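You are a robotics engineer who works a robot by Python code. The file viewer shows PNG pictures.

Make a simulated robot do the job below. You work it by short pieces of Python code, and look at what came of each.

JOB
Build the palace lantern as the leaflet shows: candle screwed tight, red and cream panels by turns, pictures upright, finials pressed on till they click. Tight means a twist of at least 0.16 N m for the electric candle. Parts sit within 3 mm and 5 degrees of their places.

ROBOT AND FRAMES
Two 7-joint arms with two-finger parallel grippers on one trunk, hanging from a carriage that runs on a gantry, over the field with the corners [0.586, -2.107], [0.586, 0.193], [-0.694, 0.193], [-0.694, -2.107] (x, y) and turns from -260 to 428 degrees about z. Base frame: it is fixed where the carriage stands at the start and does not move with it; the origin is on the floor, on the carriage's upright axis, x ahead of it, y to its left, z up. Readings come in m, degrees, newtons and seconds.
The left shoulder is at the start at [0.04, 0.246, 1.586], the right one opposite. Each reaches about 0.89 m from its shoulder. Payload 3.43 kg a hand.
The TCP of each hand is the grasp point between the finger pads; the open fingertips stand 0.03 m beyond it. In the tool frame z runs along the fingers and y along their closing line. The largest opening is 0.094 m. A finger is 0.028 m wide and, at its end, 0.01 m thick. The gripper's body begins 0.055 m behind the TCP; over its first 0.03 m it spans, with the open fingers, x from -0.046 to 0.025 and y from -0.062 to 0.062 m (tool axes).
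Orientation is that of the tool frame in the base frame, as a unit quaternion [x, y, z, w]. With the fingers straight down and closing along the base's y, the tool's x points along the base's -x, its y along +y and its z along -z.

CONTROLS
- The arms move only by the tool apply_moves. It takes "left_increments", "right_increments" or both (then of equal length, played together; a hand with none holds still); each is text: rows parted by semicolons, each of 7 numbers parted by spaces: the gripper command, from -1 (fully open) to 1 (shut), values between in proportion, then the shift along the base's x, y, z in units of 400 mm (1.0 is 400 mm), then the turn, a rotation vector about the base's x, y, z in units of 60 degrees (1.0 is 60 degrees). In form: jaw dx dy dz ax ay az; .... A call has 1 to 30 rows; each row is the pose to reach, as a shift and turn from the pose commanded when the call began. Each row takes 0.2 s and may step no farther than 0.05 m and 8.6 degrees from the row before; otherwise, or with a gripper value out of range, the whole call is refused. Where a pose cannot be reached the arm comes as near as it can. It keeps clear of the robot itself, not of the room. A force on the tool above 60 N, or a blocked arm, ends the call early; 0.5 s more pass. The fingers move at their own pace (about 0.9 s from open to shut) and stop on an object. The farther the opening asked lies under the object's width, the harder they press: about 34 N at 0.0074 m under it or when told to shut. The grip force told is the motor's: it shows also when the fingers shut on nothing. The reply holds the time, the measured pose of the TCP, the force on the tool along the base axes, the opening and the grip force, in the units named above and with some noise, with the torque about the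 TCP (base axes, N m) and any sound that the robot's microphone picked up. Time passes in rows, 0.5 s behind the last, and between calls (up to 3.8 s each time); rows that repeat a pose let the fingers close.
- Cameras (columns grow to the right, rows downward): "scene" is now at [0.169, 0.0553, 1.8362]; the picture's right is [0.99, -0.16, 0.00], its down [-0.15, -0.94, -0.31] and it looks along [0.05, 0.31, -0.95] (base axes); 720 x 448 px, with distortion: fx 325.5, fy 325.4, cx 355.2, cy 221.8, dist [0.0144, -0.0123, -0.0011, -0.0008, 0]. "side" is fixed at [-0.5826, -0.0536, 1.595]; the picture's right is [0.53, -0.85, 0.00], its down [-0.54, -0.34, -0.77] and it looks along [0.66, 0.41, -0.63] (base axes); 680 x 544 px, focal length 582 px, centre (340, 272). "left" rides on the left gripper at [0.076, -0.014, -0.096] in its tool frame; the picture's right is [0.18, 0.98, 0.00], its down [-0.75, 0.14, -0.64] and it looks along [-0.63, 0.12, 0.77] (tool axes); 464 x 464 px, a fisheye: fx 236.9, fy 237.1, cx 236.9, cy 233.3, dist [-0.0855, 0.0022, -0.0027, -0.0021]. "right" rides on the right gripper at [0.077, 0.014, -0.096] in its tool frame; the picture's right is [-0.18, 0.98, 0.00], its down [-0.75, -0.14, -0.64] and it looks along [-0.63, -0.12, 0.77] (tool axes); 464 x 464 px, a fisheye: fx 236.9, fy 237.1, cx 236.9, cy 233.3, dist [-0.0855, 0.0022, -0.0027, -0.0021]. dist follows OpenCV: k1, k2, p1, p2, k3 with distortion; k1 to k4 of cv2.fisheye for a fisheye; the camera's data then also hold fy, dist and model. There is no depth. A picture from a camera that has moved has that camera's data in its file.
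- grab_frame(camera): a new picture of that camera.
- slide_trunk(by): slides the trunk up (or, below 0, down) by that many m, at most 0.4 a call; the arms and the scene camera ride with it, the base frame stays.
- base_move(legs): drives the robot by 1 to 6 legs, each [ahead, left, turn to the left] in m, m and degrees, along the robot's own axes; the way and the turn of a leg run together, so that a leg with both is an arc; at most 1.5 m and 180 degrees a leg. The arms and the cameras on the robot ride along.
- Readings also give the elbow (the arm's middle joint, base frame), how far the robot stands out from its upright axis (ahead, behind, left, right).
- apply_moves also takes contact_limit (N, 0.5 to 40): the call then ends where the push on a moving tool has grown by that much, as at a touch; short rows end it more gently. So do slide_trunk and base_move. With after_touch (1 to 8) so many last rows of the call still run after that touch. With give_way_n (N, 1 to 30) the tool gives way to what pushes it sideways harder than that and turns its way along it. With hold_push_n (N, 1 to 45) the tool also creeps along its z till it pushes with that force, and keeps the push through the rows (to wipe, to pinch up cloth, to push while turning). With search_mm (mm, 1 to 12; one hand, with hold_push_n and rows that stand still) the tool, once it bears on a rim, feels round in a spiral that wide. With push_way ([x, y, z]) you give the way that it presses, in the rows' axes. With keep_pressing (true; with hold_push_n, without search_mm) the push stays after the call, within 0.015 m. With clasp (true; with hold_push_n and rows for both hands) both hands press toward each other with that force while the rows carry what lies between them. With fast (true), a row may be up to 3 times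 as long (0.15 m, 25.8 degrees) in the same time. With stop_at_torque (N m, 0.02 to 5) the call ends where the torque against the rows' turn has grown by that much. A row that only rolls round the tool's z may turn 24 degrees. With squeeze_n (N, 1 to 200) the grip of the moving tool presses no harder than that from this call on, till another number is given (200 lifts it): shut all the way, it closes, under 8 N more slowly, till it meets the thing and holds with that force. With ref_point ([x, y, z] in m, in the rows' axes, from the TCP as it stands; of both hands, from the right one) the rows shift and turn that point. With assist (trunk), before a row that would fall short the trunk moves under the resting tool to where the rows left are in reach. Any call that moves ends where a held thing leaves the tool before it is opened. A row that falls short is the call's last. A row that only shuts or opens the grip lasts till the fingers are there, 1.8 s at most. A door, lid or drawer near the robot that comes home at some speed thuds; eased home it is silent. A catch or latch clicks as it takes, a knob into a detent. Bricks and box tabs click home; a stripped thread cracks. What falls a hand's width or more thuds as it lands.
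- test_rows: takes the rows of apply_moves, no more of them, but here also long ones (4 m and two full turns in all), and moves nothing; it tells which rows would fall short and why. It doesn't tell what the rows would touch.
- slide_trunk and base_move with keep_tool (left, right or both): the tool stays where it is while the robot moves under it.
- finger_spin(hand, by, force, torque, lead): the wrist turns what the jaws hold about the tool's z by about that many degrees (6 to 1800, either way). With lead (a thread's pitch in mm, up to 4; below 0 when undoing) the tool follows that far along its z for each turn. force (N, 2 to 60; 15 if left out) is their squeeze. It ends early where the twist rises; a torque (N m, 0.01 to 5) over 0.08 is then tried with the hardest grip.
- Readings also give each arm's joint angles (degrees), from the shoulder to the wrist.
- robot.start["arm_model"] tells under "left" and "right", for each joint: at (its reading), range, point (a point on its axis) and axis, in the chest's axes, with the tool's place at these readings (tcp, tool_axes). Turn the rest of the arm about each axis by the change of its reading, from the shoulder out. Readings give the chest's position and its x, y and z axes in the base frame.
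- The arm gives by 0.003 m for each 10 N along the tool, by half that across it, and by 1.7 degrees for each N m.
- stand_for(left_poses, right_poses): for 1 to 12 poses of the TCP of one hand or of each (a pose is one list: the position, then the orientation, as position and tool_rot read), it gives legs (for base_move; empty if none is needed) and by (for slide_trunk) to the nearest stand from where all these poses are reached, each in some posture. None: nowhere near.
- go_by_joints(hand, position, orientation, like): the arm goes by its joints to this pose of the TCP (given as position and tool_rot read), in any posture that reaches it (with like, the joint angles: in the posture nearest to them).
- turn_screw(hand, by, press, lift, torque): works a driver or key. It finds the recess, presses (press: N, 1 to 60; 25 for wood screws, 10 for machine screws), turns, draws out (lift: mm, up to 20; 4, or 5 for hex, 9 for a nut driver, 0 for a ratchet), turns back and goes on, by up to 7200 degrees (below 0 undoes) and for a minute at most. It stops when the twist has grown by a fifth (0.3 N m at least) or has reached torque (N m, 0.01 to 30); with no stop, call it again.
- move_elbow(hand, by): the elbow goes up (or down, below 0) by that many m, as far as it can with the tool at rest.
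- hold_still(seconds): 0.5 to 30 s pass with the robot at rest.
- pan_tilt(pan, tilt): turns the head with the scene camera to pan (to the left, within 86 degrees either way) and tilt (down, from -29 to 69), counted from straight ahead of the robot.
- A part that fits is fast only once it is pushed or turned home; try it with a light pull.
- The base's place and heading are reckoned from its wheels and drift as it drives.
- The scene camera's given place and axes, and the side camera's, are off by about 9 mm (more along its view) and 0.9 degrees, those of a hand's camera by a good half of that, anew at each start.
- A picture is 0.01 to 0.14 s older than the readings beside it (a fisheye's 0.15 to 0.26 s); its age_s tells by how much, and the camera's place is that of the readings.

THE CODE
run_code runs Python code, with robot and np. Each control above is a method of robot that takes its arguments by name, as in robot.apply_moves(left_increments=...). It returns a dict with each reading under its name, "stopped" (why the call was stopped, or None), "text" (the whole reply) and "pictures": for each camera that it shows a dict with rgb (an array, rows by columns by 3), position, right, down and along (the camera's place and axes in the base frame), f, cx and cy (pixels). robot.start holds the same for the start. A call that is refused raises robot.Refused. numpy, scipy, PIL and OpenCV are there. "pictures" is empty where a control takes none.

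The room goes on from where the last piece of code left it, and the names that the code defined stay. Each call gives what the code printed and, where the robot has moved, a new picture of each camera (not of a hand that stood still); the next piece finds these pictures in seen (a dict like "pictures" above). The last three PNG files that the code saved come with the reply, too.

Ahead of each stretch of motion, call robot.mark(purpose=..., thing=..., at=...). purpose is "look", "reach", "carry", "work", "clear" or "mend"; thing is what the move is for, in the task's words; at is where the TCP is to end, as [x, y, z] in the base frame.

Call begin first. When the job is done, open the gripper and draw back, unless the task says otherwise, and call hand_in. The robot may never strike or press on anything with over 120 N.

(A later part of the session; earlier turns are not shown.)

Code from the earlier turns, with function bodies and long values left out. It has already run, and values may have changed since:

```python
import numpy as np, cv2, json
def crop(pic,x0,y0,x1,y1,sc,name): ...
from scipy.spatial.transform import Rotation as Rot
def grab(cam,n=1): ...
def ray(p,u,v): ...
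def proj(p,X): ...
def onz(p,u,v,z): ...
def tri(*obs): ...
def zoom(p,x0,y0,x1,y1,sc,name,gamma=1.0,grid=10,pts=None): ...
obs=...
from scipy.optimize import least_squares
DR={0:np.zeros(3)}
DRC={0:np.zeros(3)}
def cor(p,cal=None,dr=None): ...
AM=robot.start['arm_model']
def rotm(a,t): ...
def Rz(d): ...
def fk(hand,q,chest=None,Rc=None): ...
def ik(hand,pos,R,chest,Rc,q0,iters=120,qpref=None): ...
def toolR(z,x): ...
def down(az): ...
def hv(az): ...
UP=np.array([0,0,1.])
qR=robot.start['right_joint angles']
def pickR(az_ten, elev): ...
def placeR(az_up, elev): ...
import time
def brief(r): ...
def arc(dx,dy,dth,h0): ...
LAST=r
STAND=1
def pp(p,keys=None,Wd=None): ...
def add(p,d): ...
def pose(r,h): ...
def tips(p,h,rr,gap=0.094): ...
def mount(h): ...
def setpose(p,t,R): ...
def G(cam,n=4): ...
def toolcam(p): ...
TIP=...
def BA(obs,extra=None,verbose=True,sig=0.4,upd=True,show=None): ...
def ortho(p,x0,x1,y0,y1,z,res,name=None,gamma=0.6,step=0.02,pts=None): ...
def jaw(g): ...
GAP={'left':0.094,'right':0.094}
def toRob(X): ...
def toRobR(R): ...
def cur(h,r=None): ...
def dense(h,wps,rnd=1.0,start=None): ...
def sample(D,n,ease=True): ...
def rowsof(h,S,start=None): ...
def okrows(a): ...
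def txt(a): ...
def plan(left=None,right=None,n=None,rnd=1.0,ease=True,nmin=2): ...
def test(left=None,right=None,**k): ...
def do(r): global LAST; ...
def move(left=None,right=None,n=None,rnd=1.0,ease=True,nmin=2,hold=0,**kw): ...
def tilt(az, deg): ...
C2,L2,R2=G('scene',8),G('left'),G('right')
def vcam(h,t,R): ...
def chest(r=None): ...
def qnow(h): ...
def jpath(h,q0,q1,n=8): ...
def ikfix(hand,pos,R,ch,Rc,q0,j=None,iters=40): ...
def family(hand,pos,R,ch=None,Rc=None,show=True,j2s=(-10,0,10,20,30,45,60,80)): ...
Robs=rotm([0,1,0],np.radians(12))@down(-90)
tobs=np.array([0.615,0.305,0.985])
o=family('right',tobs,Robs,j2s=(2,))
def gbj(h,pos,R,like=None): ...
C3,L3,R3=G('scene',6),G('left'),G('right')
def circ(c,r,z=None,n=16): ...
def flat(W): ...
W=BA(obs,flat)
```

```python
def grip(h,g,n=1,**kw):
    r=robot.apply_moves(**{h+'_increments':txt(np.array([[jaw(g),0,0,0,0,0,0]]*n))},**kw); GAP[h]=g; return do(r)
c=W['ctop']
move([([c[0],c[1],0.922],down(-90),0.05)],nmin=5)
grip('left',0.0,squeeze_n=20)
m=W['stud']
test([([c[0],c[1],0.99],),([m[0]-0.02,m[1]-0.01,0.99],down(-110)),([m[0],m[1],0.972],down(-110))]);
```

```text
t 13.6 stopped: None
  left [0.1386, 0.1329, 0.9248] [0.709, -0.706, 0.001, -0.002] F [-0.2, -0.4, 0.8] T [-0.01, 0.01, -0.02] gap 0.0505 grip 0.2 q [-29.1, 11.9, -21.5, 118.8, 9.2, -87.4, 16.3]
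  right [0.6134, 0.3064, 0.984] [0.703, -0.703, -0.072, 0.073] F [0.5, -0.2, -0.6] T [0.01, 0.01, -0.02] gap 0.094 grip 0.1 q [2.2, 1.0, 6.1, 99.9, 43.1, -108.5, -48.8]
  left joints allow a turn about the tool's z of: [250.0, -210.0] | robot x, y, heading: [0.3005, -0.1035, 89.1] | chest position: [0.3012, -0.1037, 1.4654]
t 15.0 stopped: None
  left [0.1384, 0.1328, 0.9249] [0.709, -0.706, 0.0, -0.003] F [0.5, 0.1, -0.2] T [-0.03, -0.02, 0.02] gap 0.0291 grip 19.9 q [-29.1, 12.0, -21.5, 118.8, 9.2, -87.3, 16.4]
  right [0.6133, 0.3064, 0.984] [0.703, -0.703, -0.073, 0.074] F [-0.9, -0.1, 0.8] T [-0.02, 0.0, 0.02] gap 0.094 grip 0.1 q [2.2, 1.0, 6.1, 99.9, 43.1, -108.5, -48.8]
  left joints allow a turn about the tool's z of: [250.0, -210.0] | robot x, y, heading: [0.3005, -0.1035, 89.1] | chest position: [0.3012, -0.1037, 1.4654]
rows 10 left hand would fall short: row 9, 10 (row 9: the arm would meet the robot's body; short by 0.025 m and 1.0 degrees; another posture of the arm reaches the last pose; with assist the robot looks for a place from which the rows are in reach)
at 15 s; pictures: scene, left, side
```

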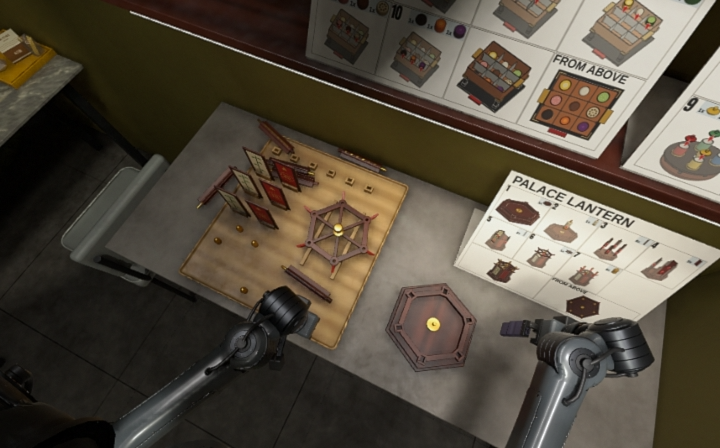

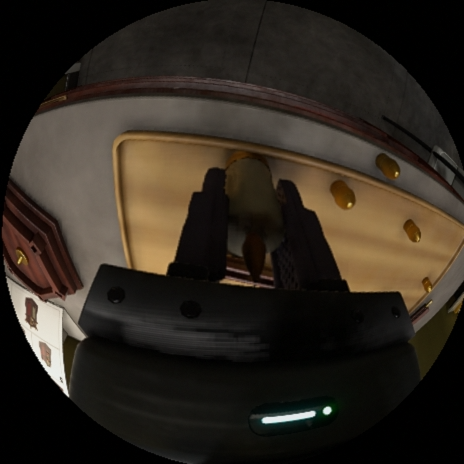

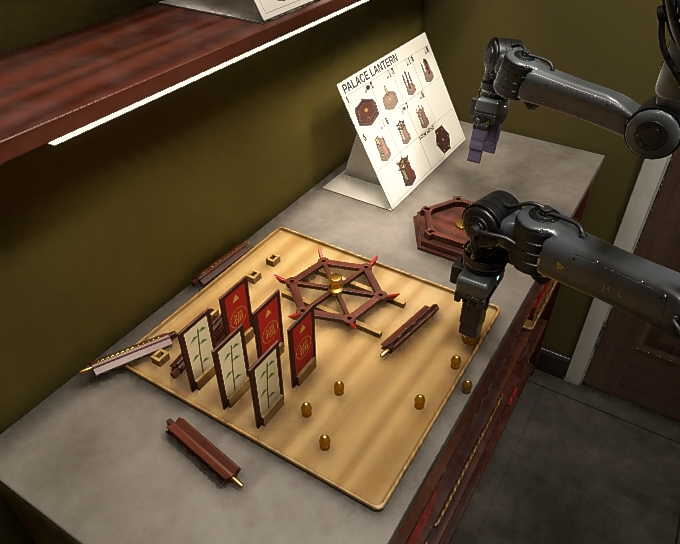

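```python
def feas(hand,pos,R,ch,Rc,j2s=(-3,5,15,25,40,55,75)):
    o=family(hand,pos,R,ch,Rc,False,j2s); rg=np.array(AM[hand]['range'])
    if not o: return None
    mg=[np.minimum(q-rg[:,0],rg[:,1]-q).min() for q,_ in o]; i=int(np.argmax(mg))
    return o[i][0].round(),round(mg[i]),o[i][1][3].round(2),len(o)
ctr=W['stud']
tests={'screw':([ctr[0],ctr[1],.97],down(-110)),'panBC':([.503,.267,1.17],down(-90)),'panDE':([.39,.2,1.17],down(-150)),'panDElow':([.39,.2,1.03],down(-150)),'finB':([.503,.31,1.08],down(-120)),
'cream1':([-.168,.462,1.0],down(0)),'cream1b':([-.168,.462,1.0],down(180)),'cream3':([-.168,.33,1.0],down(0)),'f5':([-.173,.228,.892],down(-30)),'f2':([.034,.095,.889],down(-30)),
'p5':([.04,.236,.89],pickR(-10,50)),'p4':([-.28,.31,.885],pickR(81,50)),'p1':([.145,.615,.89],rotm([1,0,0],np.radians(28))@down(0)),'p2':([-.2,.6,.9],pickR(-27,90)),'p3':([-.05,.525,.89],pickR(187,55)),'p6':([-.01,.5,.89],pickR(187,60))}
for k,az in (('A',-126),('F',-66),('B',-114),('C',-174)): tests['pl'+k]=(W[k]+UP*0.135+hv(az)*.015,placeR(az,50))
tests['plD']=(W['D']+UP*.1+hv(-90)*.02,placeR(-90,90)); tests['plE']=(W['E']+UP*.14+hv(-150)*.02,placeR(-150,90)); tests['plE2']=(W['E']+UP*.14+hv(-180)*.02,placeR(-180,90)); tests['plE3']=(W['E']+UP*.14+hv(-120)*.02,placeR(-120,90))
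t0=time.time()
for st in [(0.30,-0.06,58,1.465),(0.33,-0.12,62,1.42)]:
    ch=np.array([st[0],st[1],st[3]]); Rc=Rz(st[2]); print(st)
    for k,(p,R) in tests.items(): print('  ',k,feas('left',p,R,ch,Rc))
print(time.time()-t0)
```

```text
(0.3, -0.06, 58, 1.465)
   screw (array([  -4.,    5.,  -35.,  107.,   10., -101.,   37.]), 14, array([0.1 , 0.11, 1.12]), 2)
   panBC None
   panDE None
   panDElow (array([ -15.,    5.,  -33.,  124.,  -11., -110.,   16.]), 5, array([0.07, 0.06, 1.13]), 3)
   finB None
   cream1 (array([  -1.,   15.,   57.,   90.,   39., -105.,   26.]), 10, array([0.02, 0.17, 1.14]), 3)
   cream1b (array([  -1.,   15.,   57.,   90.,   39., -105., -154.]), 10, array([0.02, 0.17, 1.14]), 3)
   cream3 (array([  -7.,   -3.,   74.,  110.,   21., -106.,   27.]), 9, array([0.09, 0.08, 1.13]), 3)
   f5 (array([-52.,  15.,  51.,  95., -66., -39., 116.]), 14, array([-0.11, -0.04,  1.25]), 4)
   f2 (array([-64.,  55., -24., 122.,   3., -47., 148.]), 2, array([-0.21,  0.1 ,  1.35]), 1)
   p5 (array([-46.,  25.,  30.,  93., -74.,  -5., 156.]), 10, array([-0.13,  0.02,  1.24]), 2)
   p4 (array([ -57.,   25.,   42.,   70.,  -28.,   16., -146.]), 9, array([-0.15, -0.01,  1.28]), 1)
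   p1 (array([  1.,  15.,  14.,  77.,  -8., -55., 118.]), 38, array([0.05, 0.19, 1.14]), 6)
   p2 (array([ 21.,  40.,  54.,  26., -10., -69.,  41.]), 24, array([-0.03,  0.32,  1.24]), 1)
   p3 (array([   4.,   25.,   -0.,   62.,   56.,  -85., -112.]), 28, array([0.02, 0.23, 1.16]), 5)
   p6 (array([ -5.,  25.,   2.,  77.,  31., -91., -87.]), 24, array([-0.01,  0.19,  1.16]), 8)
   plA (array([ -6.,  25., -54., 119.,  51., -50.,   3.]), 25, array([0.  , 0.15, 1.15]), 5)
   plF None
   plB (array([  61.,   15., -126.,  107.,   49.,  -95.,   81.]), 20, array([0.21, 0.38, 1.29]), 2)
   plC (array([-23.,   5., -20., 120., -32., -47.,   1.]), 24, array([0.04, 0.03, 1.14]), 5)
   plD None
   plE (array([-31.,  40., -52., 113.,  37.,  24.,  12.]), 31, array([-0.12,  0.1 ,  1.22]), 5)
   plE2 (array([-19.,  55., -50., 111.,  11.,  32.,  20.]), 33, array([-0.14,  0.2 ,  1.26]), 6)
   plE3 (array([-37.,  15., -50., 106.,  55.,  27.,   4.]), 29, array([-0.04, -0.02,  1.19]), 3)
(0.33, -0.12, 62, 1.42)
   screw (array([  -2.,   -3.,  -19.,  108.,  -12., -108.,   38.]), 7, array([0.16, 0.03, 1.08]), 3)
   panBC None
   panDE None
   panDElow None
   finB None
   cream1 (array([   9.,   25.,   51.,   79.,   31., -106.,   33.]), 9, array([0.02, 0.17, 1.13]), 2)
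   cream1b (array([-20.,  75.,  13.,  67., -77., -10.,  -0.]), 7, array([-0.16,  0.19,  1.33]), 2)
   cream3 None
   f5 (array([ -4.,  -3.,  75.,  99.,  34., -96., -21.]), 19, array([0.11, 0.02, 1.08]), 4)
   f2 (array([-55.,  -3.,  37., 126., -66., -59., 125.]), 11, array([ 0.01, -0.2 ,  1.21]), 3)
   p5 (array([-42.,  40.,  27.,  93., -75.,   3., 166.]), 6, array([-0.14,  0.01,  1.22]), 1)
   p4 (array([ 30.,  40., 134.,  59.,  69., -77.,  -1.]), 13, array([-0.03,  0.23,  1.2 ]), 3)
   p1 (array([ 13.,  25.,   6.,  67., -23., -55., 133.]), 39, array([0.05, 0.19, 1.13]), 5)
   p2 None
   p3 (array([ 21.,  40.,  -5.,  49., -56., -82., -15.]), 28, array([-0.  ,  0.24,  1.19]), 3)
   p6 (array([  15.,   25.,   -4.,   59.,   64.,  -89., -125.]), 20, array([0.06, 0.19, 1.13]), 5)
   plA (array([  8.,  40., -56., 123.,  29., -61.,  31.]), 21, array([-0.02,  0.17,  1.15]), 5)
   plF None
   plB (array([  59.,   25., -116.,  113.,   52.,  -89.,   64.]), 26, array([0.15, 0.32, 1.24]), 4)
   plC (array([-12.,   5., -10., 121., -61., -49.,  23.]), 23, array([0.09, 0.01, 1.08]), 5)
   plD None
   plE (array([-18.,  55., -62., 120.,  44.,  16.,  23.]), 24, array([-0.12,  0.11,  1.21]), 6)
   plE2 (array([-32.,  40.,  -8., 114., -32.,  31.,  14.]), 30, array([-0.11,  0.03,  1.18]), 5)
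   plE3 (array([-35.,  25., -48., 118.,  51.,  16.,   3.]), 26, array([-0.05, -0.06,  1.15]), 4)
46.11564040184021
at 15 s; pictures: none, as the robot has not moved
```

```python
def rotv(a,t):
    K=np.array([[0,-a[2],a[1]],[a[2],0,-a[0]],[-a[1],a[0],0]]); t=np.asarray(t)[...,None,None]
    return np.eye(3)+np.sin(t)*K+(1-np.cos(t))*(K@K)
def mv(R,v): return np.einsum('...ij,...j->...i',R,v)
def sp1(a,u,v):
    up=u-(u@a)[...,None]*a; vp=v-(v@a)[...,None]*a
    return np.arctan2(np.cross(up,vp)@a,(up*vp).sum(-1))
def sp2(a1,a2,u,v,sg):  # R1 R2 u = v
    c=a1@a2; al=(c*(u@a2)-(v@a1))/(c*c-1); be=(c*(v@a1)-(u@a2))/(c*c-1); x=np.cross(a1,a2)
    g2=((u*u).sum(-1)-al**2-be**2-2*al*be*c)/(x@x)
    z=al[...,None]*a1+be[...,None]*a2+(sg*np.sqrt(np.maximum(g2,0)))[...,None]*x
    return sp1(a1,z,v),sp1(a2,u,z),g2>=0
KM={}
for h in('left','right'):
    m=AM[h]; A=np.array(m['axis']); A=A/np.linalg.norm(A,axis=1)[:,None]
    KM[h]=dict(A=A,P=np.array(m['point']),at=np.array(m['at']),rg=np.array(m['range']),tcp=np.array(m['tcp']),R0=np.array(m['tool_axes']).T)
def aik(h,pos,R,ch,Rc,j5=np.arange(-82,83,2.)):
    k=KM[h]; A,P,at=k['A'],k['P'],k['at']; S=P[1]; Wp=P[5]
    RT=Rc.T@R@k['R0'].T; tT=Rc.T@(np.array(pos)-ch)-RT@k['tcp']
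    d=np.linalg.norm(RT@Wp+tT-S); Sin=RT.T@(S-tT)
    t5=np.radians(j5-at[4]); R5=rotv(A[4],t5); w=mv(R5,Wp-P[4])+P[4]
    u=w-P[3]; v=np.broadcast_to(S-P[3],u.shape); a=A[3]
    up=u-(u@a)[:,None]*a; vp=v-(v@a)[:,None]*a; dp2=d*d-((u-v)@a)**2
    nu=np.linalg.norm(up,axis=1); nv=np.linalg.norm(vp,axis=1); cs=(nu**2+nv**2-dp2)/(2*nu*nv)
    out=[]
    for s4 in(1,-1):
        t4=sp1(a,u,v)+s4*np.arccos(np.clip(cs,-1,1)); q4=(np.degrees(t4)+at[3]+180)%360-180
        ok4=(np.abs(cs)<=1)&(q4>k['rg'][3,0])&(q4<k['rg'][3,1])
        if not ok4.any(): continue
        R4=rotv(a,t4); s1=mv(R4.transpose(0,2,1),S-P[3])+P[3]; s2=mv(R5.transpose(0,2,1),s1-P[4])+P[4]
        for s6 in(1,-1):
            t6,t7,ok6=sp2(A[5],A[6],np.broadcast_to(Sin-Wp,s2.shape),s2-Wp,s6)
            R123=RT@(R4@R5@rotv(A[5],t6)@rotv(A[6],t7)).transpose(0,2,1)
            for s2g in(1,-1):
                t1,t2,ok2=sp2(A[0],A[1],np.broadcast_to(A[2],s2.shape),R123@A[2],s2g)
                R3=(rotv(A[0],t1)@rotv(A[1],t2)).transpose(0,2,1)@R123
                t3=sp1(A[2],np.broadcast_to(A[3],s2.shape),R3@A[3])
                q=(np.degrees(np.stack([t1,t2,t3,t4,t5,t6,t7],1))+at+180)%360-180
                ok=ok4&ok6&ok2&(q>k['rg'][:,0]).all(1)&(q<k['rg'][:,1]).all(1)
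                out.append(q[ok])
    return np.concatenate(out) if out else np.zeros((0,7))
def fkv(h,Q,ch,Rc):
    k=KM[h]; Q=np.atleast_2d(Q); n=len(Q); R=np.broadcast_to(Rc,(n,3,3)); t=np.broadcast_to(ch,(n,3)); pts=[];axs=[]
    for i in range(7):
        p=k['P'][i]; pts.append(R@p+t); axs.append(R@k['A'][i]); Ri=rotv(k['A'][i],np.radians(Q[:,i]-k['at'][i]))
        t=t+mv(R,p-Ri@p); R=R@Ri
    return R@k['tcp']+t,R@k['R0'],np.stack(pts,1),np.stack(axs,1)
ZT=0.855; ZTR=0.859; YW=0.652
def boxd(X,lo,hi):
    d=np.maximum(np.array(lo)-X,X-np.array(hi)); return np.linalg.norm(np.maximum(d,0),axis=-1)+np.minimum(d.max(-1),0)
ENV={'table':([-.49,.07,0],[.97,.7,.862]),'wall':([-2,YW,0],[2,1.2,3]),'shelf':([-.45,.445,1.315],[1.0,.7,1.37]),'cards':([.03,.45,1.36],[1,.7,1.7]),
     'panels':([-.2,.325,.85],[-.04,.467,.992]),'leaf':([.43,.44,.85],[.82,.66,1.0]),'leaf2':([.43,.49,1.0],[.82,.66,1.16]),'lantern':([.33,.17,.85],[.53,.365,1.05])}
def armclear(h,Q,ch,Rc,skip=()):
    tcp,Rt,P,A=fkv(h,Q,ch,Rc); S=[];r=[]
    for a in np.linspace(0,1,5): S.append(P[:,1]*(1-a)+P[:,3]*a); r.append(.07)
    for a in np.linspace(.25,1,4): S.append(P[:,3]*(1-a)+P[:,4]*a); r.append(.05)
    for j in(4,5):
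        for s in(-1,1): S.append(P[:,j]+A[:,j]*s*.025); r.append(.05)
    S=np.stack(S,1); r=np.array(r)
    env=np.min([(boxd(S,*b)-r).min(1) for n,b in ENV.items() if n not in skip],0)
    L=(S-ch)@Rc
    body=(boxd(L[:,3:],[-.15,-.11,-.40],[.10,.11,.2])-r[3:]).min(1)
    k=KM[h]; mg=np.minimum(Q-k['rg'][:,0],k['rg'][:,1]-Q).min(1)
    return env,body,mg
def best(h,pos,R,ch,Rc,near=None,skip=(),wn=0.1):
    Q=aik(h,pos,R,ch,Rc)
    if not len(Q): return None,-99,None
    env,body,mg=armclear(h,Q,ch,Rc,skip)
    sc=np.minimum(np.minimum(np.minimum(env*500,body*500),mg),np.minimum((Q[:,1]+6)*1.5,25))
    s2=sc-(0 if near is None else wn*np.abs(Q-near).max(1))
    i=np.argmax(s2); return Q[i],sc[i],(round(env[i],3),round(body[i],3),round(mg[i]))
t,R=cur('left'); Q=aik('left',t,R,*chest()); print(len(Q),Q[np.argmin(np.abs(Q-qnow('left')).max(1))].round(1),qnow('left'))
print(armclear('right',np.array([qR]),*chest()))
tests['panDE2']=([.39,.2,1.17],down(30)); tests['crown']=([.43,.266,1.10],down(-110))
t0=time.time()
for st in [(0.30,-0.06,58),(0.33,-0.12,62),(0.40,-0.1,75)]:
    print(st)
    for k,(p,R) in tests.items():
        o=[best('left',p,R,np.array([st[0],st[1],z]),Rz(st[2]))[1] for z in(1.35,1.42,1.49,1.56,1.62)]
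        print('  %-9s'%k,np.round(o))
print(time.time()-t0)
```

```text
102 [-29.1  12.3 -22.  119.2  10.  -87.5  16.2] [-29.1  12.  -21.5 118.8   9.2 -87.3  16.4]
(array([0.0528]), array([0.0134]), array([10.5]))
(0.3, -0.06, 58)
  screw     [ 6.  6. 13. 20. 25.]
  panBC     [20. 15.  9.  6.  8.]
  panDE     [  2.   0. -13. -19.   8.]
  panDElow  [-13. -19.  10.  17.  25.]
  finB      [ 9.  6.  3.  9. 10.]
  cream1    [-2.  5. 16. 25. 23.]
  cream1b   [-2.  5. 16. 25. 23.]
  cream3    [22. 25. 25. 25. 25.]
  f5        [15. 10. 19. 24. 25.]
  f2        [ 1. 12. 15. 20. 25.]
  p5        [10.  9. 10. 12. 14.]
  p4        [ 16.  22.  25.  25. -99.]
  p1        [ 25.  25.  25.  25. -99.]
  p2        [  1.   1. -99. -99. -99.]
  p3        [  9.  18.  25.  25. -99.]
  p6        [ 7. 17. 25. 25. 22.]
  plA       [10.  8. 20. 20. 22.]
  plF       [-99. -99. -99.   2.  10.]
  plB       [10. 17. 16. 18. 20.]
  plC       [10. 18. 25. 25. 25.]
  plD       [-73. -99. -99. -99. -99.]
  plE       [10. 10. 23. 25. 25.]
  plE2      [14. 25. 25. 25. 25.]
  plE3      [-44. -33. -19.   4.   4.]
  panDE2    [4. 5. 9. 7. 8.]
  crown     [16. 11.  5.  9. 18.]
(0.33, -0.12, 62)
  screw     [ 7.  6. 13. 21. 25.]
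  panBC     [25. 24. 23. 20. 16.]
  panDE     [ 6.  7.  9. 12. 12.]
  panDElow  [ 9. 12. 12. 21. 25.]
  finB      [ 3.  6. 11. 17. 22.]
  cream1    [-2. 10. 23. 25. 18.]
  cream1b   [-2. 10. 23. 25. 18.]
  cream3    [25. 25. 25. 25. 25.]
  f5        [18. 16. 22. 25. 25.]
  f2        [ 5.  8. 11. 20. 25.]
  p5        [11.  9. 11. 13. 16.]
  p4        [ 25.  25.  25.  17. -99.]
  p1        [ 25.  25.  25. -99. -99.]
  p2        [-99 -99 -99 -99 -99]
  p3        [ 16.  25.  25. -99. -99.]
  p6        [ 12.  24.  25.  20. -99.]
  plA       [13. 20. 21. 25. 24.]
  plF       [-18. -21.   1.  10.  17.]
  plB       [18. 21. 21. 21. 20.]
  plC       [14. 22. 24. 25. 25.]
  plD       [-62. -52. -49. -27. -19.]
  plE       [12. 25. 25. 25. 25.]
  plE2      [20. 25. 25. 25. 25.]
  plE3      [-19. -19.  -1.  15.  23.]
  panDE2    [ 8.  9. 12. 15. 12.]
  crown     [11.  9.  6.  9. 16.]
(0.4, -0.1, 75)
  screw     [ 3.  6. 14. 24. 25.]
  panBC     [21. 20. 17. 14. 10.]
  panDE     [ 5.  6. 10. 17. 21.]
  panDElow  [10. 17. 22. 25. 25.]
  finB      [ 6. 10. 14. 19. 18.]
  cream1    [  4.  15.  25.  21. -99.]
  cream1b   [  4.  15.  25.  21. -99.]
  cream3    [25. 25. 23. 25. 25.]
  f5        [23. 20. 25. 25. 25.]
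  f2        [10. 13. 18. 25. 25.]
  p5        [10.  8.  9. 16. 15.]
  p4        [ 25.  25.  25. -99. -99.]
  p1        [ 25.  25.  25. -99. -99.]
  p2        [-99 -99 -99 -99 -99]
  p3        [ 24.  25. -99. -99. -99.]
  p6        [ 16.  25.  25. -99. -99.]
  plA       [11. 20. 23. 25. 25.]
  plF       [-25. -38.   6.  14.  21.]
  plB       [19. 22. 21. 19. 20.]
  plC       [12. 21. 24. 25. 25.]
  plD       [-66. -39. -30. -42. -18.]
  plE       [13. 25. 25. 25. 25.]
  plE2      [23. 25. 25. 25. 25.]
  plE3      [-2. -1. 13. 25. 25.]
  panDE2    [ 5.  6. 10. 17. 21.]
  crown     [ 8.  6.  3.  9. 17.]
3.2981293201446533
at 15 s; pictures: none, as the robot has not moved
```

```python
cg_t,cg_R=cur('left'); print(cg_t)
robot.mark(purpose='carry',thing='electric candle',at=[0.429,0.266,0.965])
do(robot.slide_trunk(by=0.06,keep_tool='right'))
def newstand(guess=None):
    global STAND
    old=STAND; STAND=max(DR)+1; c=np.array(LAST['chest position']); c[2]=0
    d=DR[old]; cc=DRC[old]; sh=Rz(np.degrees(d[2]))@(c-cc)+cc+np.array([d[0],d[1],0])-c
    DRC[STAND]=c; DR[STAND]=np.array([sh[0],sh[1],d[2]])
def drive(x,y,hd,**kw):
    ch,Rc=chest(); h0=np.degrees(np.arctan2(Rc[1,0],Rc[0,0]))
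    do(robot.base_move(legs=[arc(x-ch[0],y-ch[1],hd-h0,h0)],**kw)); newstand()
drive(0.33,-0.12,62,keep_tool='right')
m=W['stud']
test([([m[0]-0.01,m[1]-0.01,0.985],),([m[0],m[1],0.975],down(-120))]);
```

```text
[0.1404 0.1307 0.9249]
t 16.5 stopped: None
  left [0.1376, 0.1328, 0.9822] [0.709, -0.706, 0.001, -0.002] F [0.6, 0.7, -0.1] T [0.02, -0.03, 0.0] gap 0.0289 grip 20.0 q [-29.0, 12.2, -22.4, 118.7, 12.5, -87.3, 13.8]
  right [0.6131, 0.3064, 0.9836] [0.703, -0.703, -0.073, 0.074] F [-0.7, -0.2, 1.0] T [-0.02, -0.02, 0.0] gap 0.094 grip 0.0 q [3.9, -5.7, 13.1, 90.2, 42.4, -97.7, -55.7]
  robot x, y, heading: [0.3005, -0.1035, 89.1] | chest position: [0.3009, -0.1033, 1.5264]
t 19.4 stopped: None
  left [0.2213, 0.1601, 0.9834] [-0.61, 0.792, -0.001, 0.002] F [-0.8, 0.3, 0.0] T [-0.01, 0.0, 0.03] gap 0.0289 grip 19.8 q [-29.0, 12.2, -22.4, 118.8, 12.6, -87.3, 13.8]
  right [0.6145, 0.3056, 0.9853] [-0.699, 0.707, 0.073, -0.073] F [0.8, -0.2, 0.3] T [0.0, 0.0, 0.05] gap 0.094 grip 0.1 q [13.0, -9.9, -1.0, 76.9, 38.1, -93.6, -49.9]
  robot x, y, heading: [0.314, -0.1085, 74.3] | chest position: [0.3169, -0.1099, 1.5257] | cut short: leg 1
rows 8 every row is in reach
at 19 s; pictures: scene, left, side
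```

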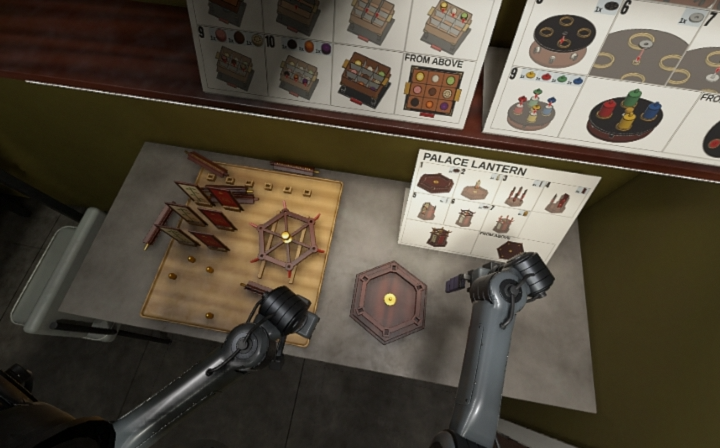

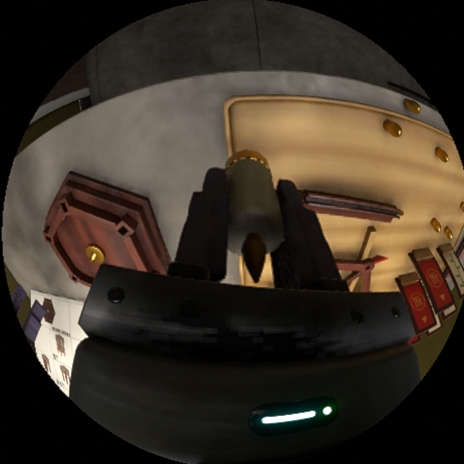

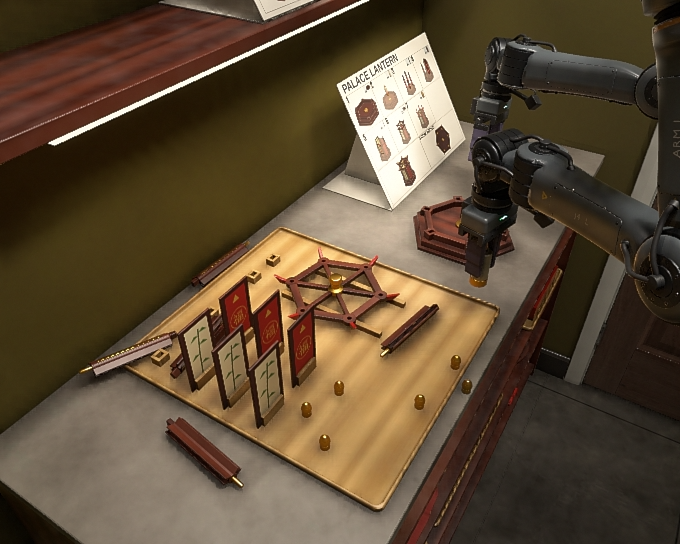

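```python
move([([m[0]-0.015,m[1]-0.01,0.985],),([m[0],m[1],0.973],down(-120))],nmin=9)
C4,L4,R4=G('scene',6),G('left'),G('right')
t,R=cur('left'); cb=t+R@np.array([0,0,0.066]); print(t,cb)
zoom(L4,130,60,390,280,5,'a.png',0.55,10,np.r_[pp(L4),proj(cor(L4),circ(cb,.0165))])
zoom(R4,290,30,440,195,7,'b.png',0.55,10,np.r_[pp(R4),proj(cor(R4),circ(cb,.0165))])
```

```text
t 21.7 stopped: None
  left [0.4261, 0.2693, 0.9732] [-0.5, 0.866, -0.001, -0.001] F [-0.4, 0.3, 0.1] T [0.0, -0.01, -0.03] gap 0.0289 grip 19.1 q [5.5, -4.2, -35.5, 83.1, 5.8, -90.3, 15.7]
  right [0.6147, 0.3054, 0.9853] [-0.699, 0.707, 0.073, -0.073] F [0.4, 1.4, 0.3] T [-0.04, -0.03, -0.01] gap 0.094 grip 0.1 q [13.0, -9.9, -1.0, 76.9, 38.1, -93.6, -49.9]
  left joints allow a turn about the tool's z of: [340.0, -100.0] | robot x, y, heading: [0.314, -0.1085, 74.2] | chest position: [0.3169, -0.11, 1.5257]
[0.428  0.2674 0.9732] [0.428  0.2672 0.9072]
at 22 s; pictures: scene, left, side, a.png, b.png
```

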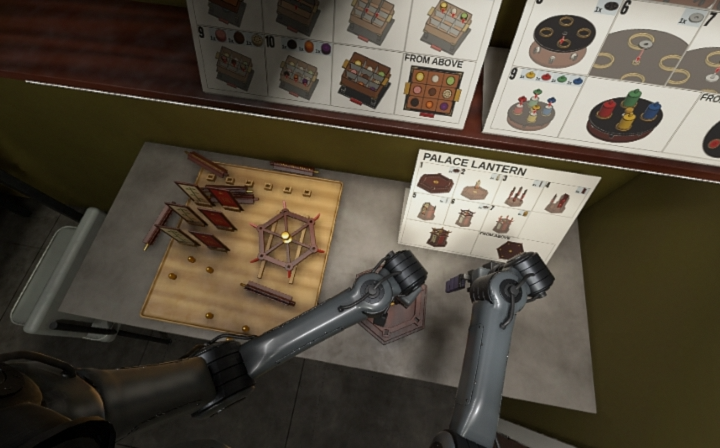

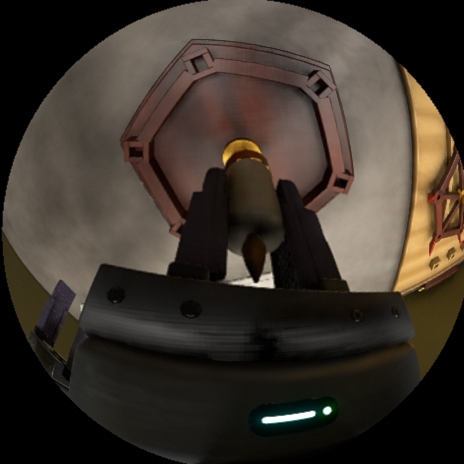

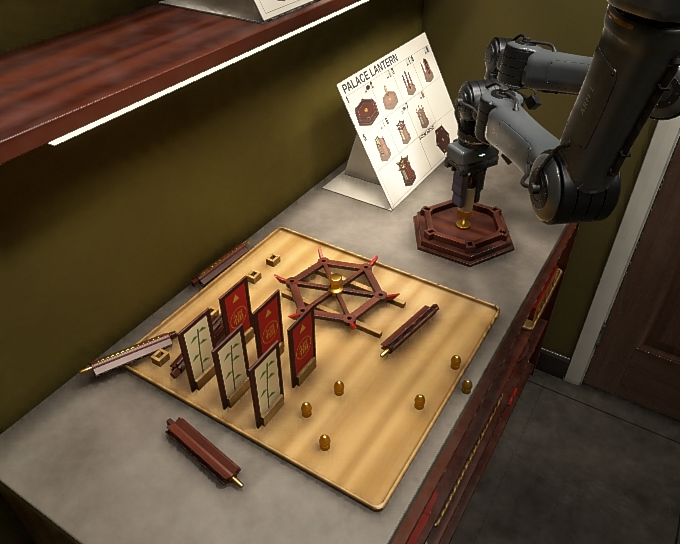

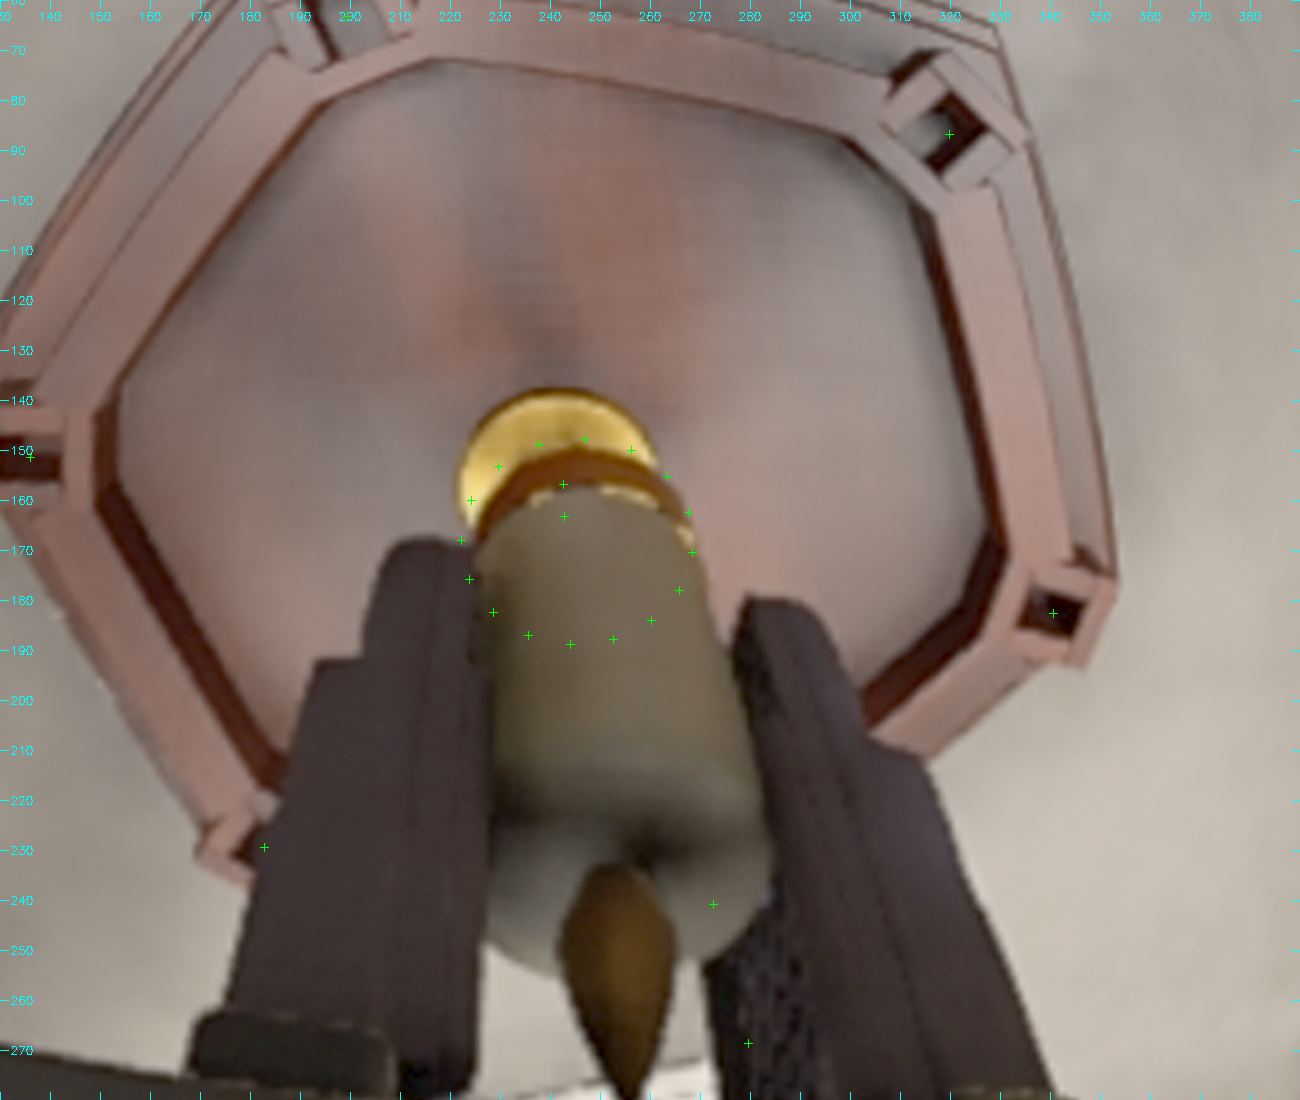

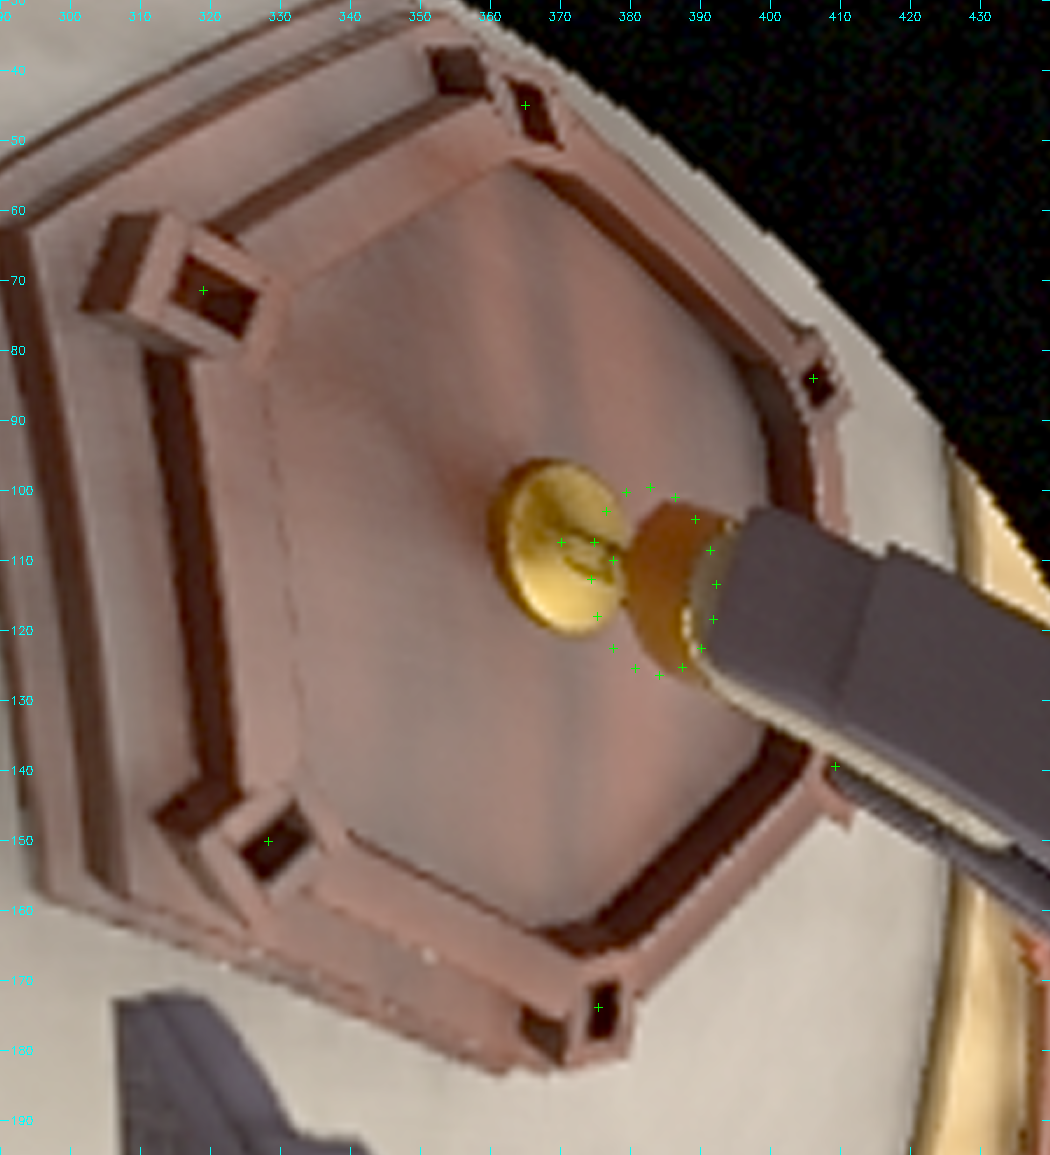

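```python
zoom(L4,170,35,230,90,12,'a.png',0.55,5,pp(L4)); zoom(L4,115,125,165,175,12,'b.png',0.55,5,pp(L4)); zoom(L4,295,60,365,200,8,'c.png',0.55,5,pp(L4))
```

```text
at 22 s; pictures: a.png, b.png, c.png
```

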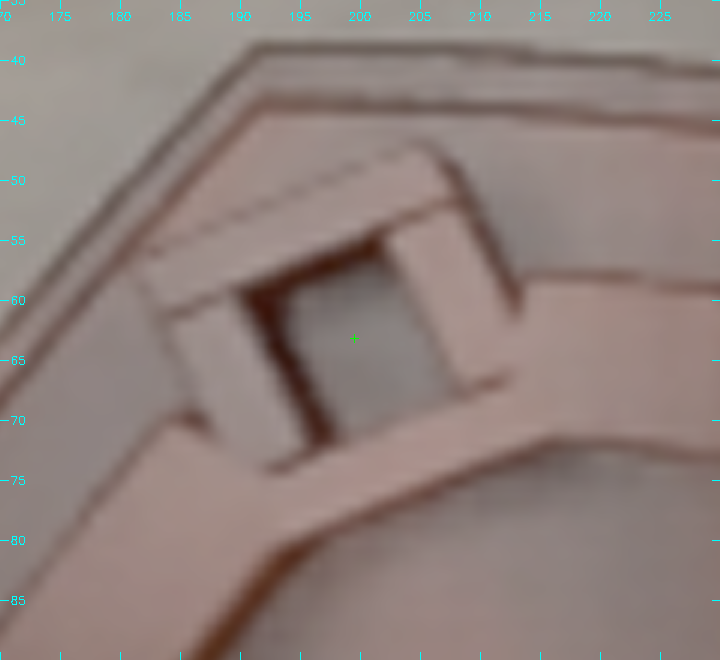

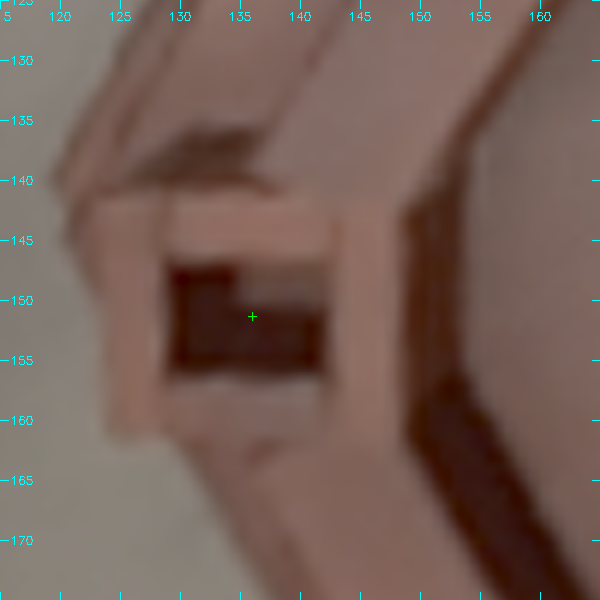

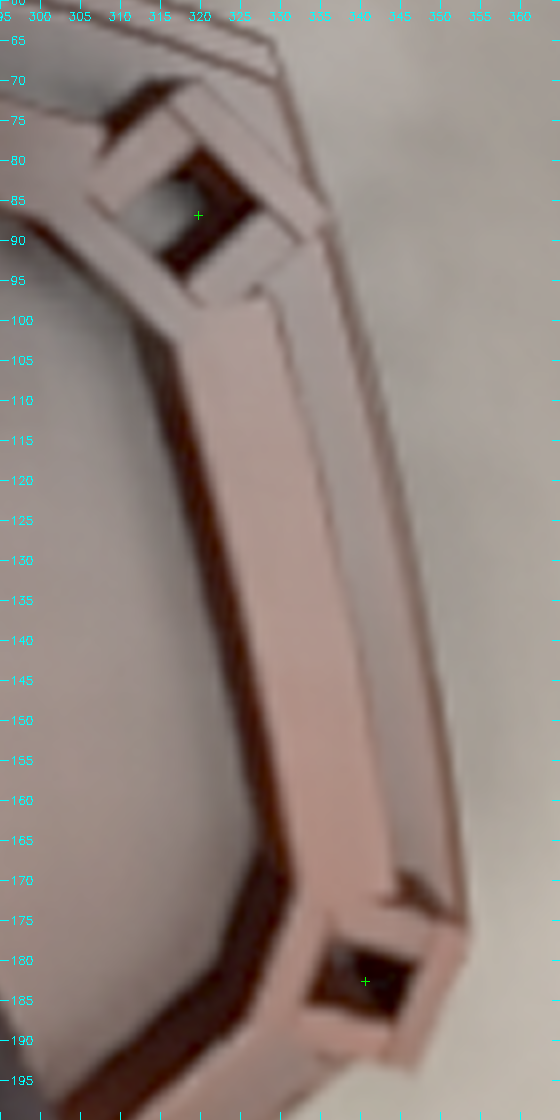

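```python
add(L4,{'D':(198.8,63.4),'C':(135.6,151.5),'E':(318.3,86.5),'F':(340.3,182.6)})
add(R4,{'A':(376.1,174.3),'B':(329.2,150.6),'C':(320.6,72.3),'D':(366.3,45.9),'E':(406.9,85),'ctr':(370.8,108.3)})
W=BA(obs,flat,show=['ctr','stud','A','B','C','D','E','F','ctop'])
cs=np.array([onz(cor(L4),u,v,W['D'][2]) for u,v in((189.2,59.3),(201.5,54.3),(208.4,68),(196,72.6))]); print('socket',np.linalg.norm(np.roll(cs,1,0)-cs,axis=1))
cs=np.array([onz(cor(L4),u,v,W['C'][2]) for u,v in((128.7,146.7),(142.5,146.7),(142.4,156.3),(128.8,156.4))]); print('socket',np.linalg.norm(np.roll(cs,1,0)-cs,axis=1))
def circfit(views,x0,n=UP):
    def res(x):
        r=[]
        for p,pts in views:
            for u,v in pts: r.append((np.linalg.norm(onz(cor(p),u,v,x[2])[:2]-x[:2])-x[3])*1000)
        return r
    s=least_squares(res,x0,x_scale=.001); return s.x,np.round(s.fun,2)
print(circfit([(L4,[(225.3,167),(229,158.5),(236,152),(245,149.3),(254,150.5),(262,155),(267.5,163)]),(R4,[(385,101.5),(381.3,105),(379.5,110),(379.5,116),(381.5,122),(385.5,126.5)])],[.429,.267,.908,.016]))
print(cur('left')[0])
```

```text
side [-1.2992  5.5254  6.7097] [0.3164 0.1218 0.3242]
scene [ 4.2847 11.6035  9.4469] [-0.8716  0.1953 -0.7738]
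left [-5.8582  0.0656 10.7479] [-0.3193 -0.1865  0.2257]
right [-1.4077  0.1327 -9.9487] [-0.0445  0.2839  0.1632]
drift 1 [ 1.258  -1.7443] -0.01643361533913244
drift 2 [ 1.4599 -2.0742] -0.028073579768566684
left [[0.2, -0.8], [-0.8, -0.6], [-1.4, 1.9]]
right [[0.3, -0.8], [1.3, 1.1], [0.1, -0.3], [-0.3, 0.7]]
ctr [0.4289 0.2659 0.8847] [0.4, 0.5, 0.1, 0.3, 0.2, 1.0, 0.5, 0.3, 0.7]
stud [0.4289 0.2658 0.8984] [0.2, 0.7]
A [0.4279 0.351  0.8956] [0.3, 0.5, 0.3, 0.1, 0.5, 0.1, 0.2, 0.5]
B [0.5022 0.3093 0.8957] [0.5, 0.3, 0.0, 0.5, 0.8, 0.1, 0.2, 0.4, 0.4]
C [0.5032 0.2241 0.8958] [0.5, 0.5, 0.2, 0.3, 0.5, 0.4, 0.3, 0.5, 0.5, 1.0]
D [0.43   0.1808 0.8956] [0.5, 0.2, 0.3, 0.7, 0.3, 0.4, 0.5, 0.6, 0.9]
E [0.3557 0.2225 0.8953] [0.5, 0.2, 0.5, 1.0, 0.1, 0.2, 1.0, 0.4, 0.6, 1.2, 0.8]
F [0.3547 0.3074 0.8956] [0.4, 0.6, 0.5, 0.5, 0.3, 0.3, 0.5, 0.1, 0.2, 0.4]
ctop [0.1392 0.1304 0.929 ] [0.6, 0.3, 0.5, 0.1, 0.4, 0.5, 0.7, 0.7]
socket [0.0126 0.0091 0.0128 0.0091]
socket [0.0087 0.0125 0.0084 0.0126]
(array([0.4262, 0.2662, 0.913 , 0.0157]), array([-0.36, -0.15,  0.41,  0.54,  0.23, -0.13, -0.58, -0.07, -0.29, -0.07,  0.03,  0.04,  0.4 ]))
[0.4277 0.2672 0.9732]
at 22 s; pictures: none, as the robot has not moved
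```

```python
t,R=cur('left'); tgt=t+np.array([0.0019,-0.0009,0])
move([([tgt[0],tgt[1],0.968],),([tgt[0],tgt[1],0.945],)],n=8,ease=False,rnd=0,contact_limit=4)
R5=G('right'); zoom(R5,340,80,430,150,10,'b.png',0.55,10,pp(R5))
```

```text
t 23.4 stopped: stopped in row 6 (left hand): the force on the tool changed by as much as was asked; the commanded pose now lies on the row's line, as far along as the tool got
  left [0.4289, 0.2682, 0.9609] [-0.5, 0.866, -0.001, -0.001] F [0.2, -0.1, -0.1] T [0.02, -0.01, 0.0] gap 0.0289 grip 19.4 q [5.8, -4.6, -35.7, 80.7, 5.9, -88.2, 15.9]
  right [0.6147, 0.3055, 0.9853] [-0.699, 0.707, 0.073, -0.073] F [-0.2, 1.1, -0.2] T [0.01, 0.0, 0.01] gap 0.094 grip 0.0 q [13.0, -9.9, -1.0, 76.9, 38.1, -93.6, -49.9]
  left joints allow a turn about the tool's z of: [340.0, -80.0] | robot x, y, heading: [0.314, -0.1085, 74.2] | chest position: [0.3169, -0.1099, 1.5257] | stopped in row 6 (left hand): the force on the tool changed by as much as was asked; the commanded pose now lies on the row's line, as far along as the tool got
at 23 s; pictures: scene, left, side, b.png
```

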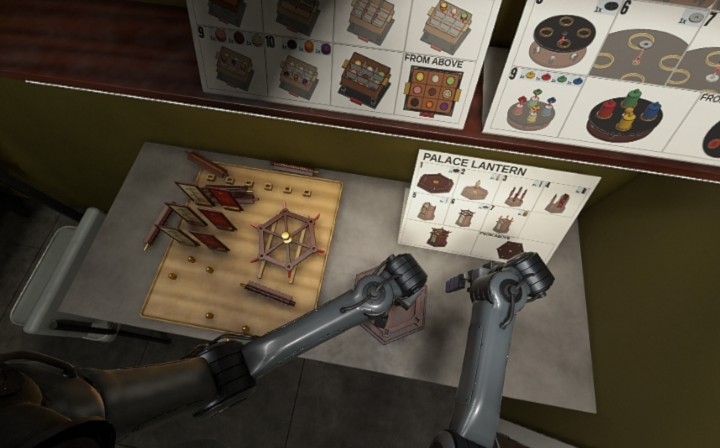

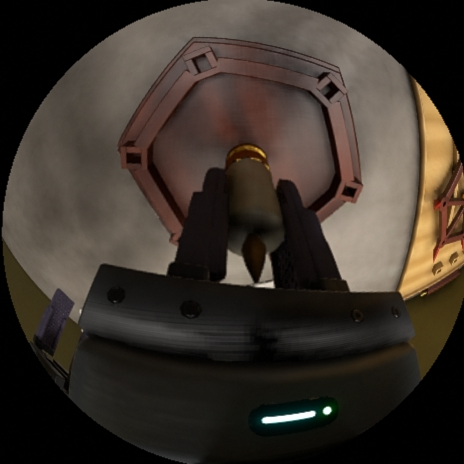

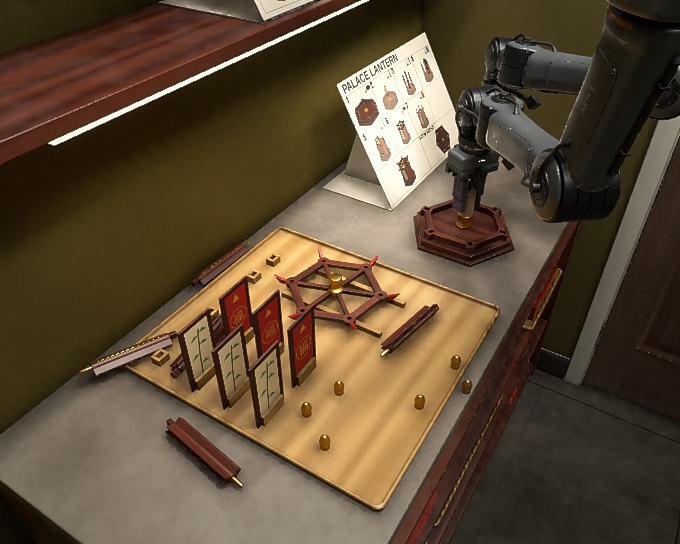

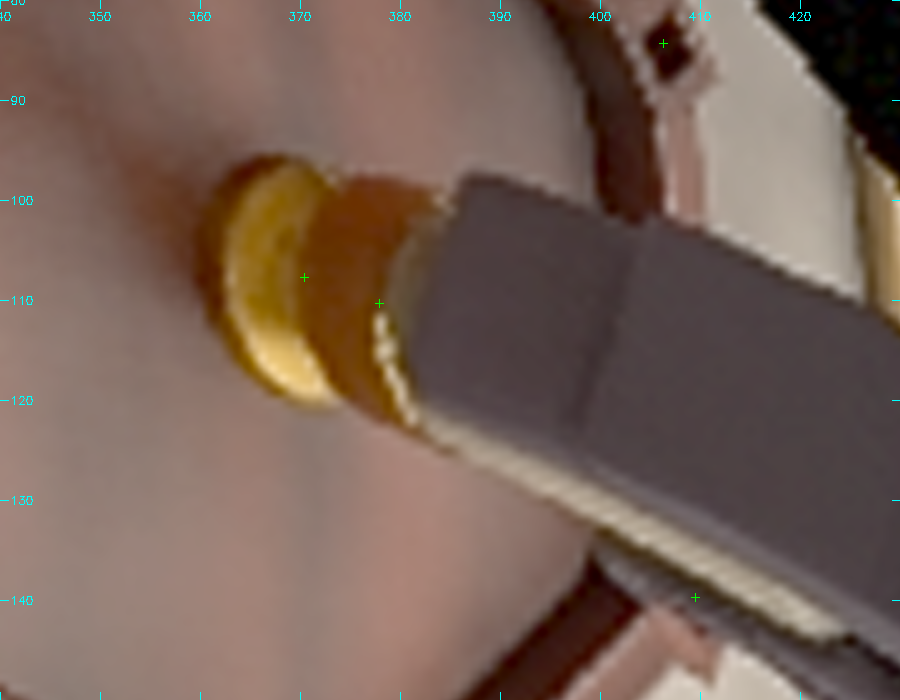

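```python
robot.mark(purpose='work',thing='electric candle',at=[0.429,0.266,0.95])
def still(h,n,g=None): return txt(np.array([[jaw(GAP[h] if g is None else g),0,0,0,0,0,0]]*n))
r=do(robot.apply_moves(left_increments=still('left',5),hold_push_n=6,search_mm=3))
R5=G('right'); zoom(R5,340,80,430,150,10,'b.png',0.55,10,pp(R5))
```

```text
t 29.8 stopped: stopped in row 5 (left hand): it sank and bears again, or is held from two sides; the commanded pose is now the measured one
  left [0.425, 0.2666, 0.9525] [-0.496, 0.868, 0.001, 0.0] F [-0.3, 0.0, 0.1] T [0.11, -0.03, -0.01] gap 0.0289 grip 19.7 q [5.5, -4.4, -35.7, 79.8, 5.6, -86.8, 15.6]
  right [0.6143, 0.3056, 0.9854] [-0.699, 0.707, 0.073, -0.073] F [0.2, -0.3, -0.4] T [-0.01, -0.02, 0.0] gap 0.094 grip 0.1 q [13.0, -9.9, -1.0, 76.9, 38.1, -93.6, -49.9]
  left joints allow a turn about the tool's z of: [340.0, -70.0] | the left tool went since the first touch: [-0.0018, -0.0019, -0.0001] | robot x, y, heading: [0.3139, -0.1086, 74.3] | chest position: [0.3167, -0.11, 1.5257] | stopped in row 5 (left hand): it sank and bears again, or is held from two sides; the commanded pose is now the measured one
at 30 s; pictures: scene, left, side, b.png
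```

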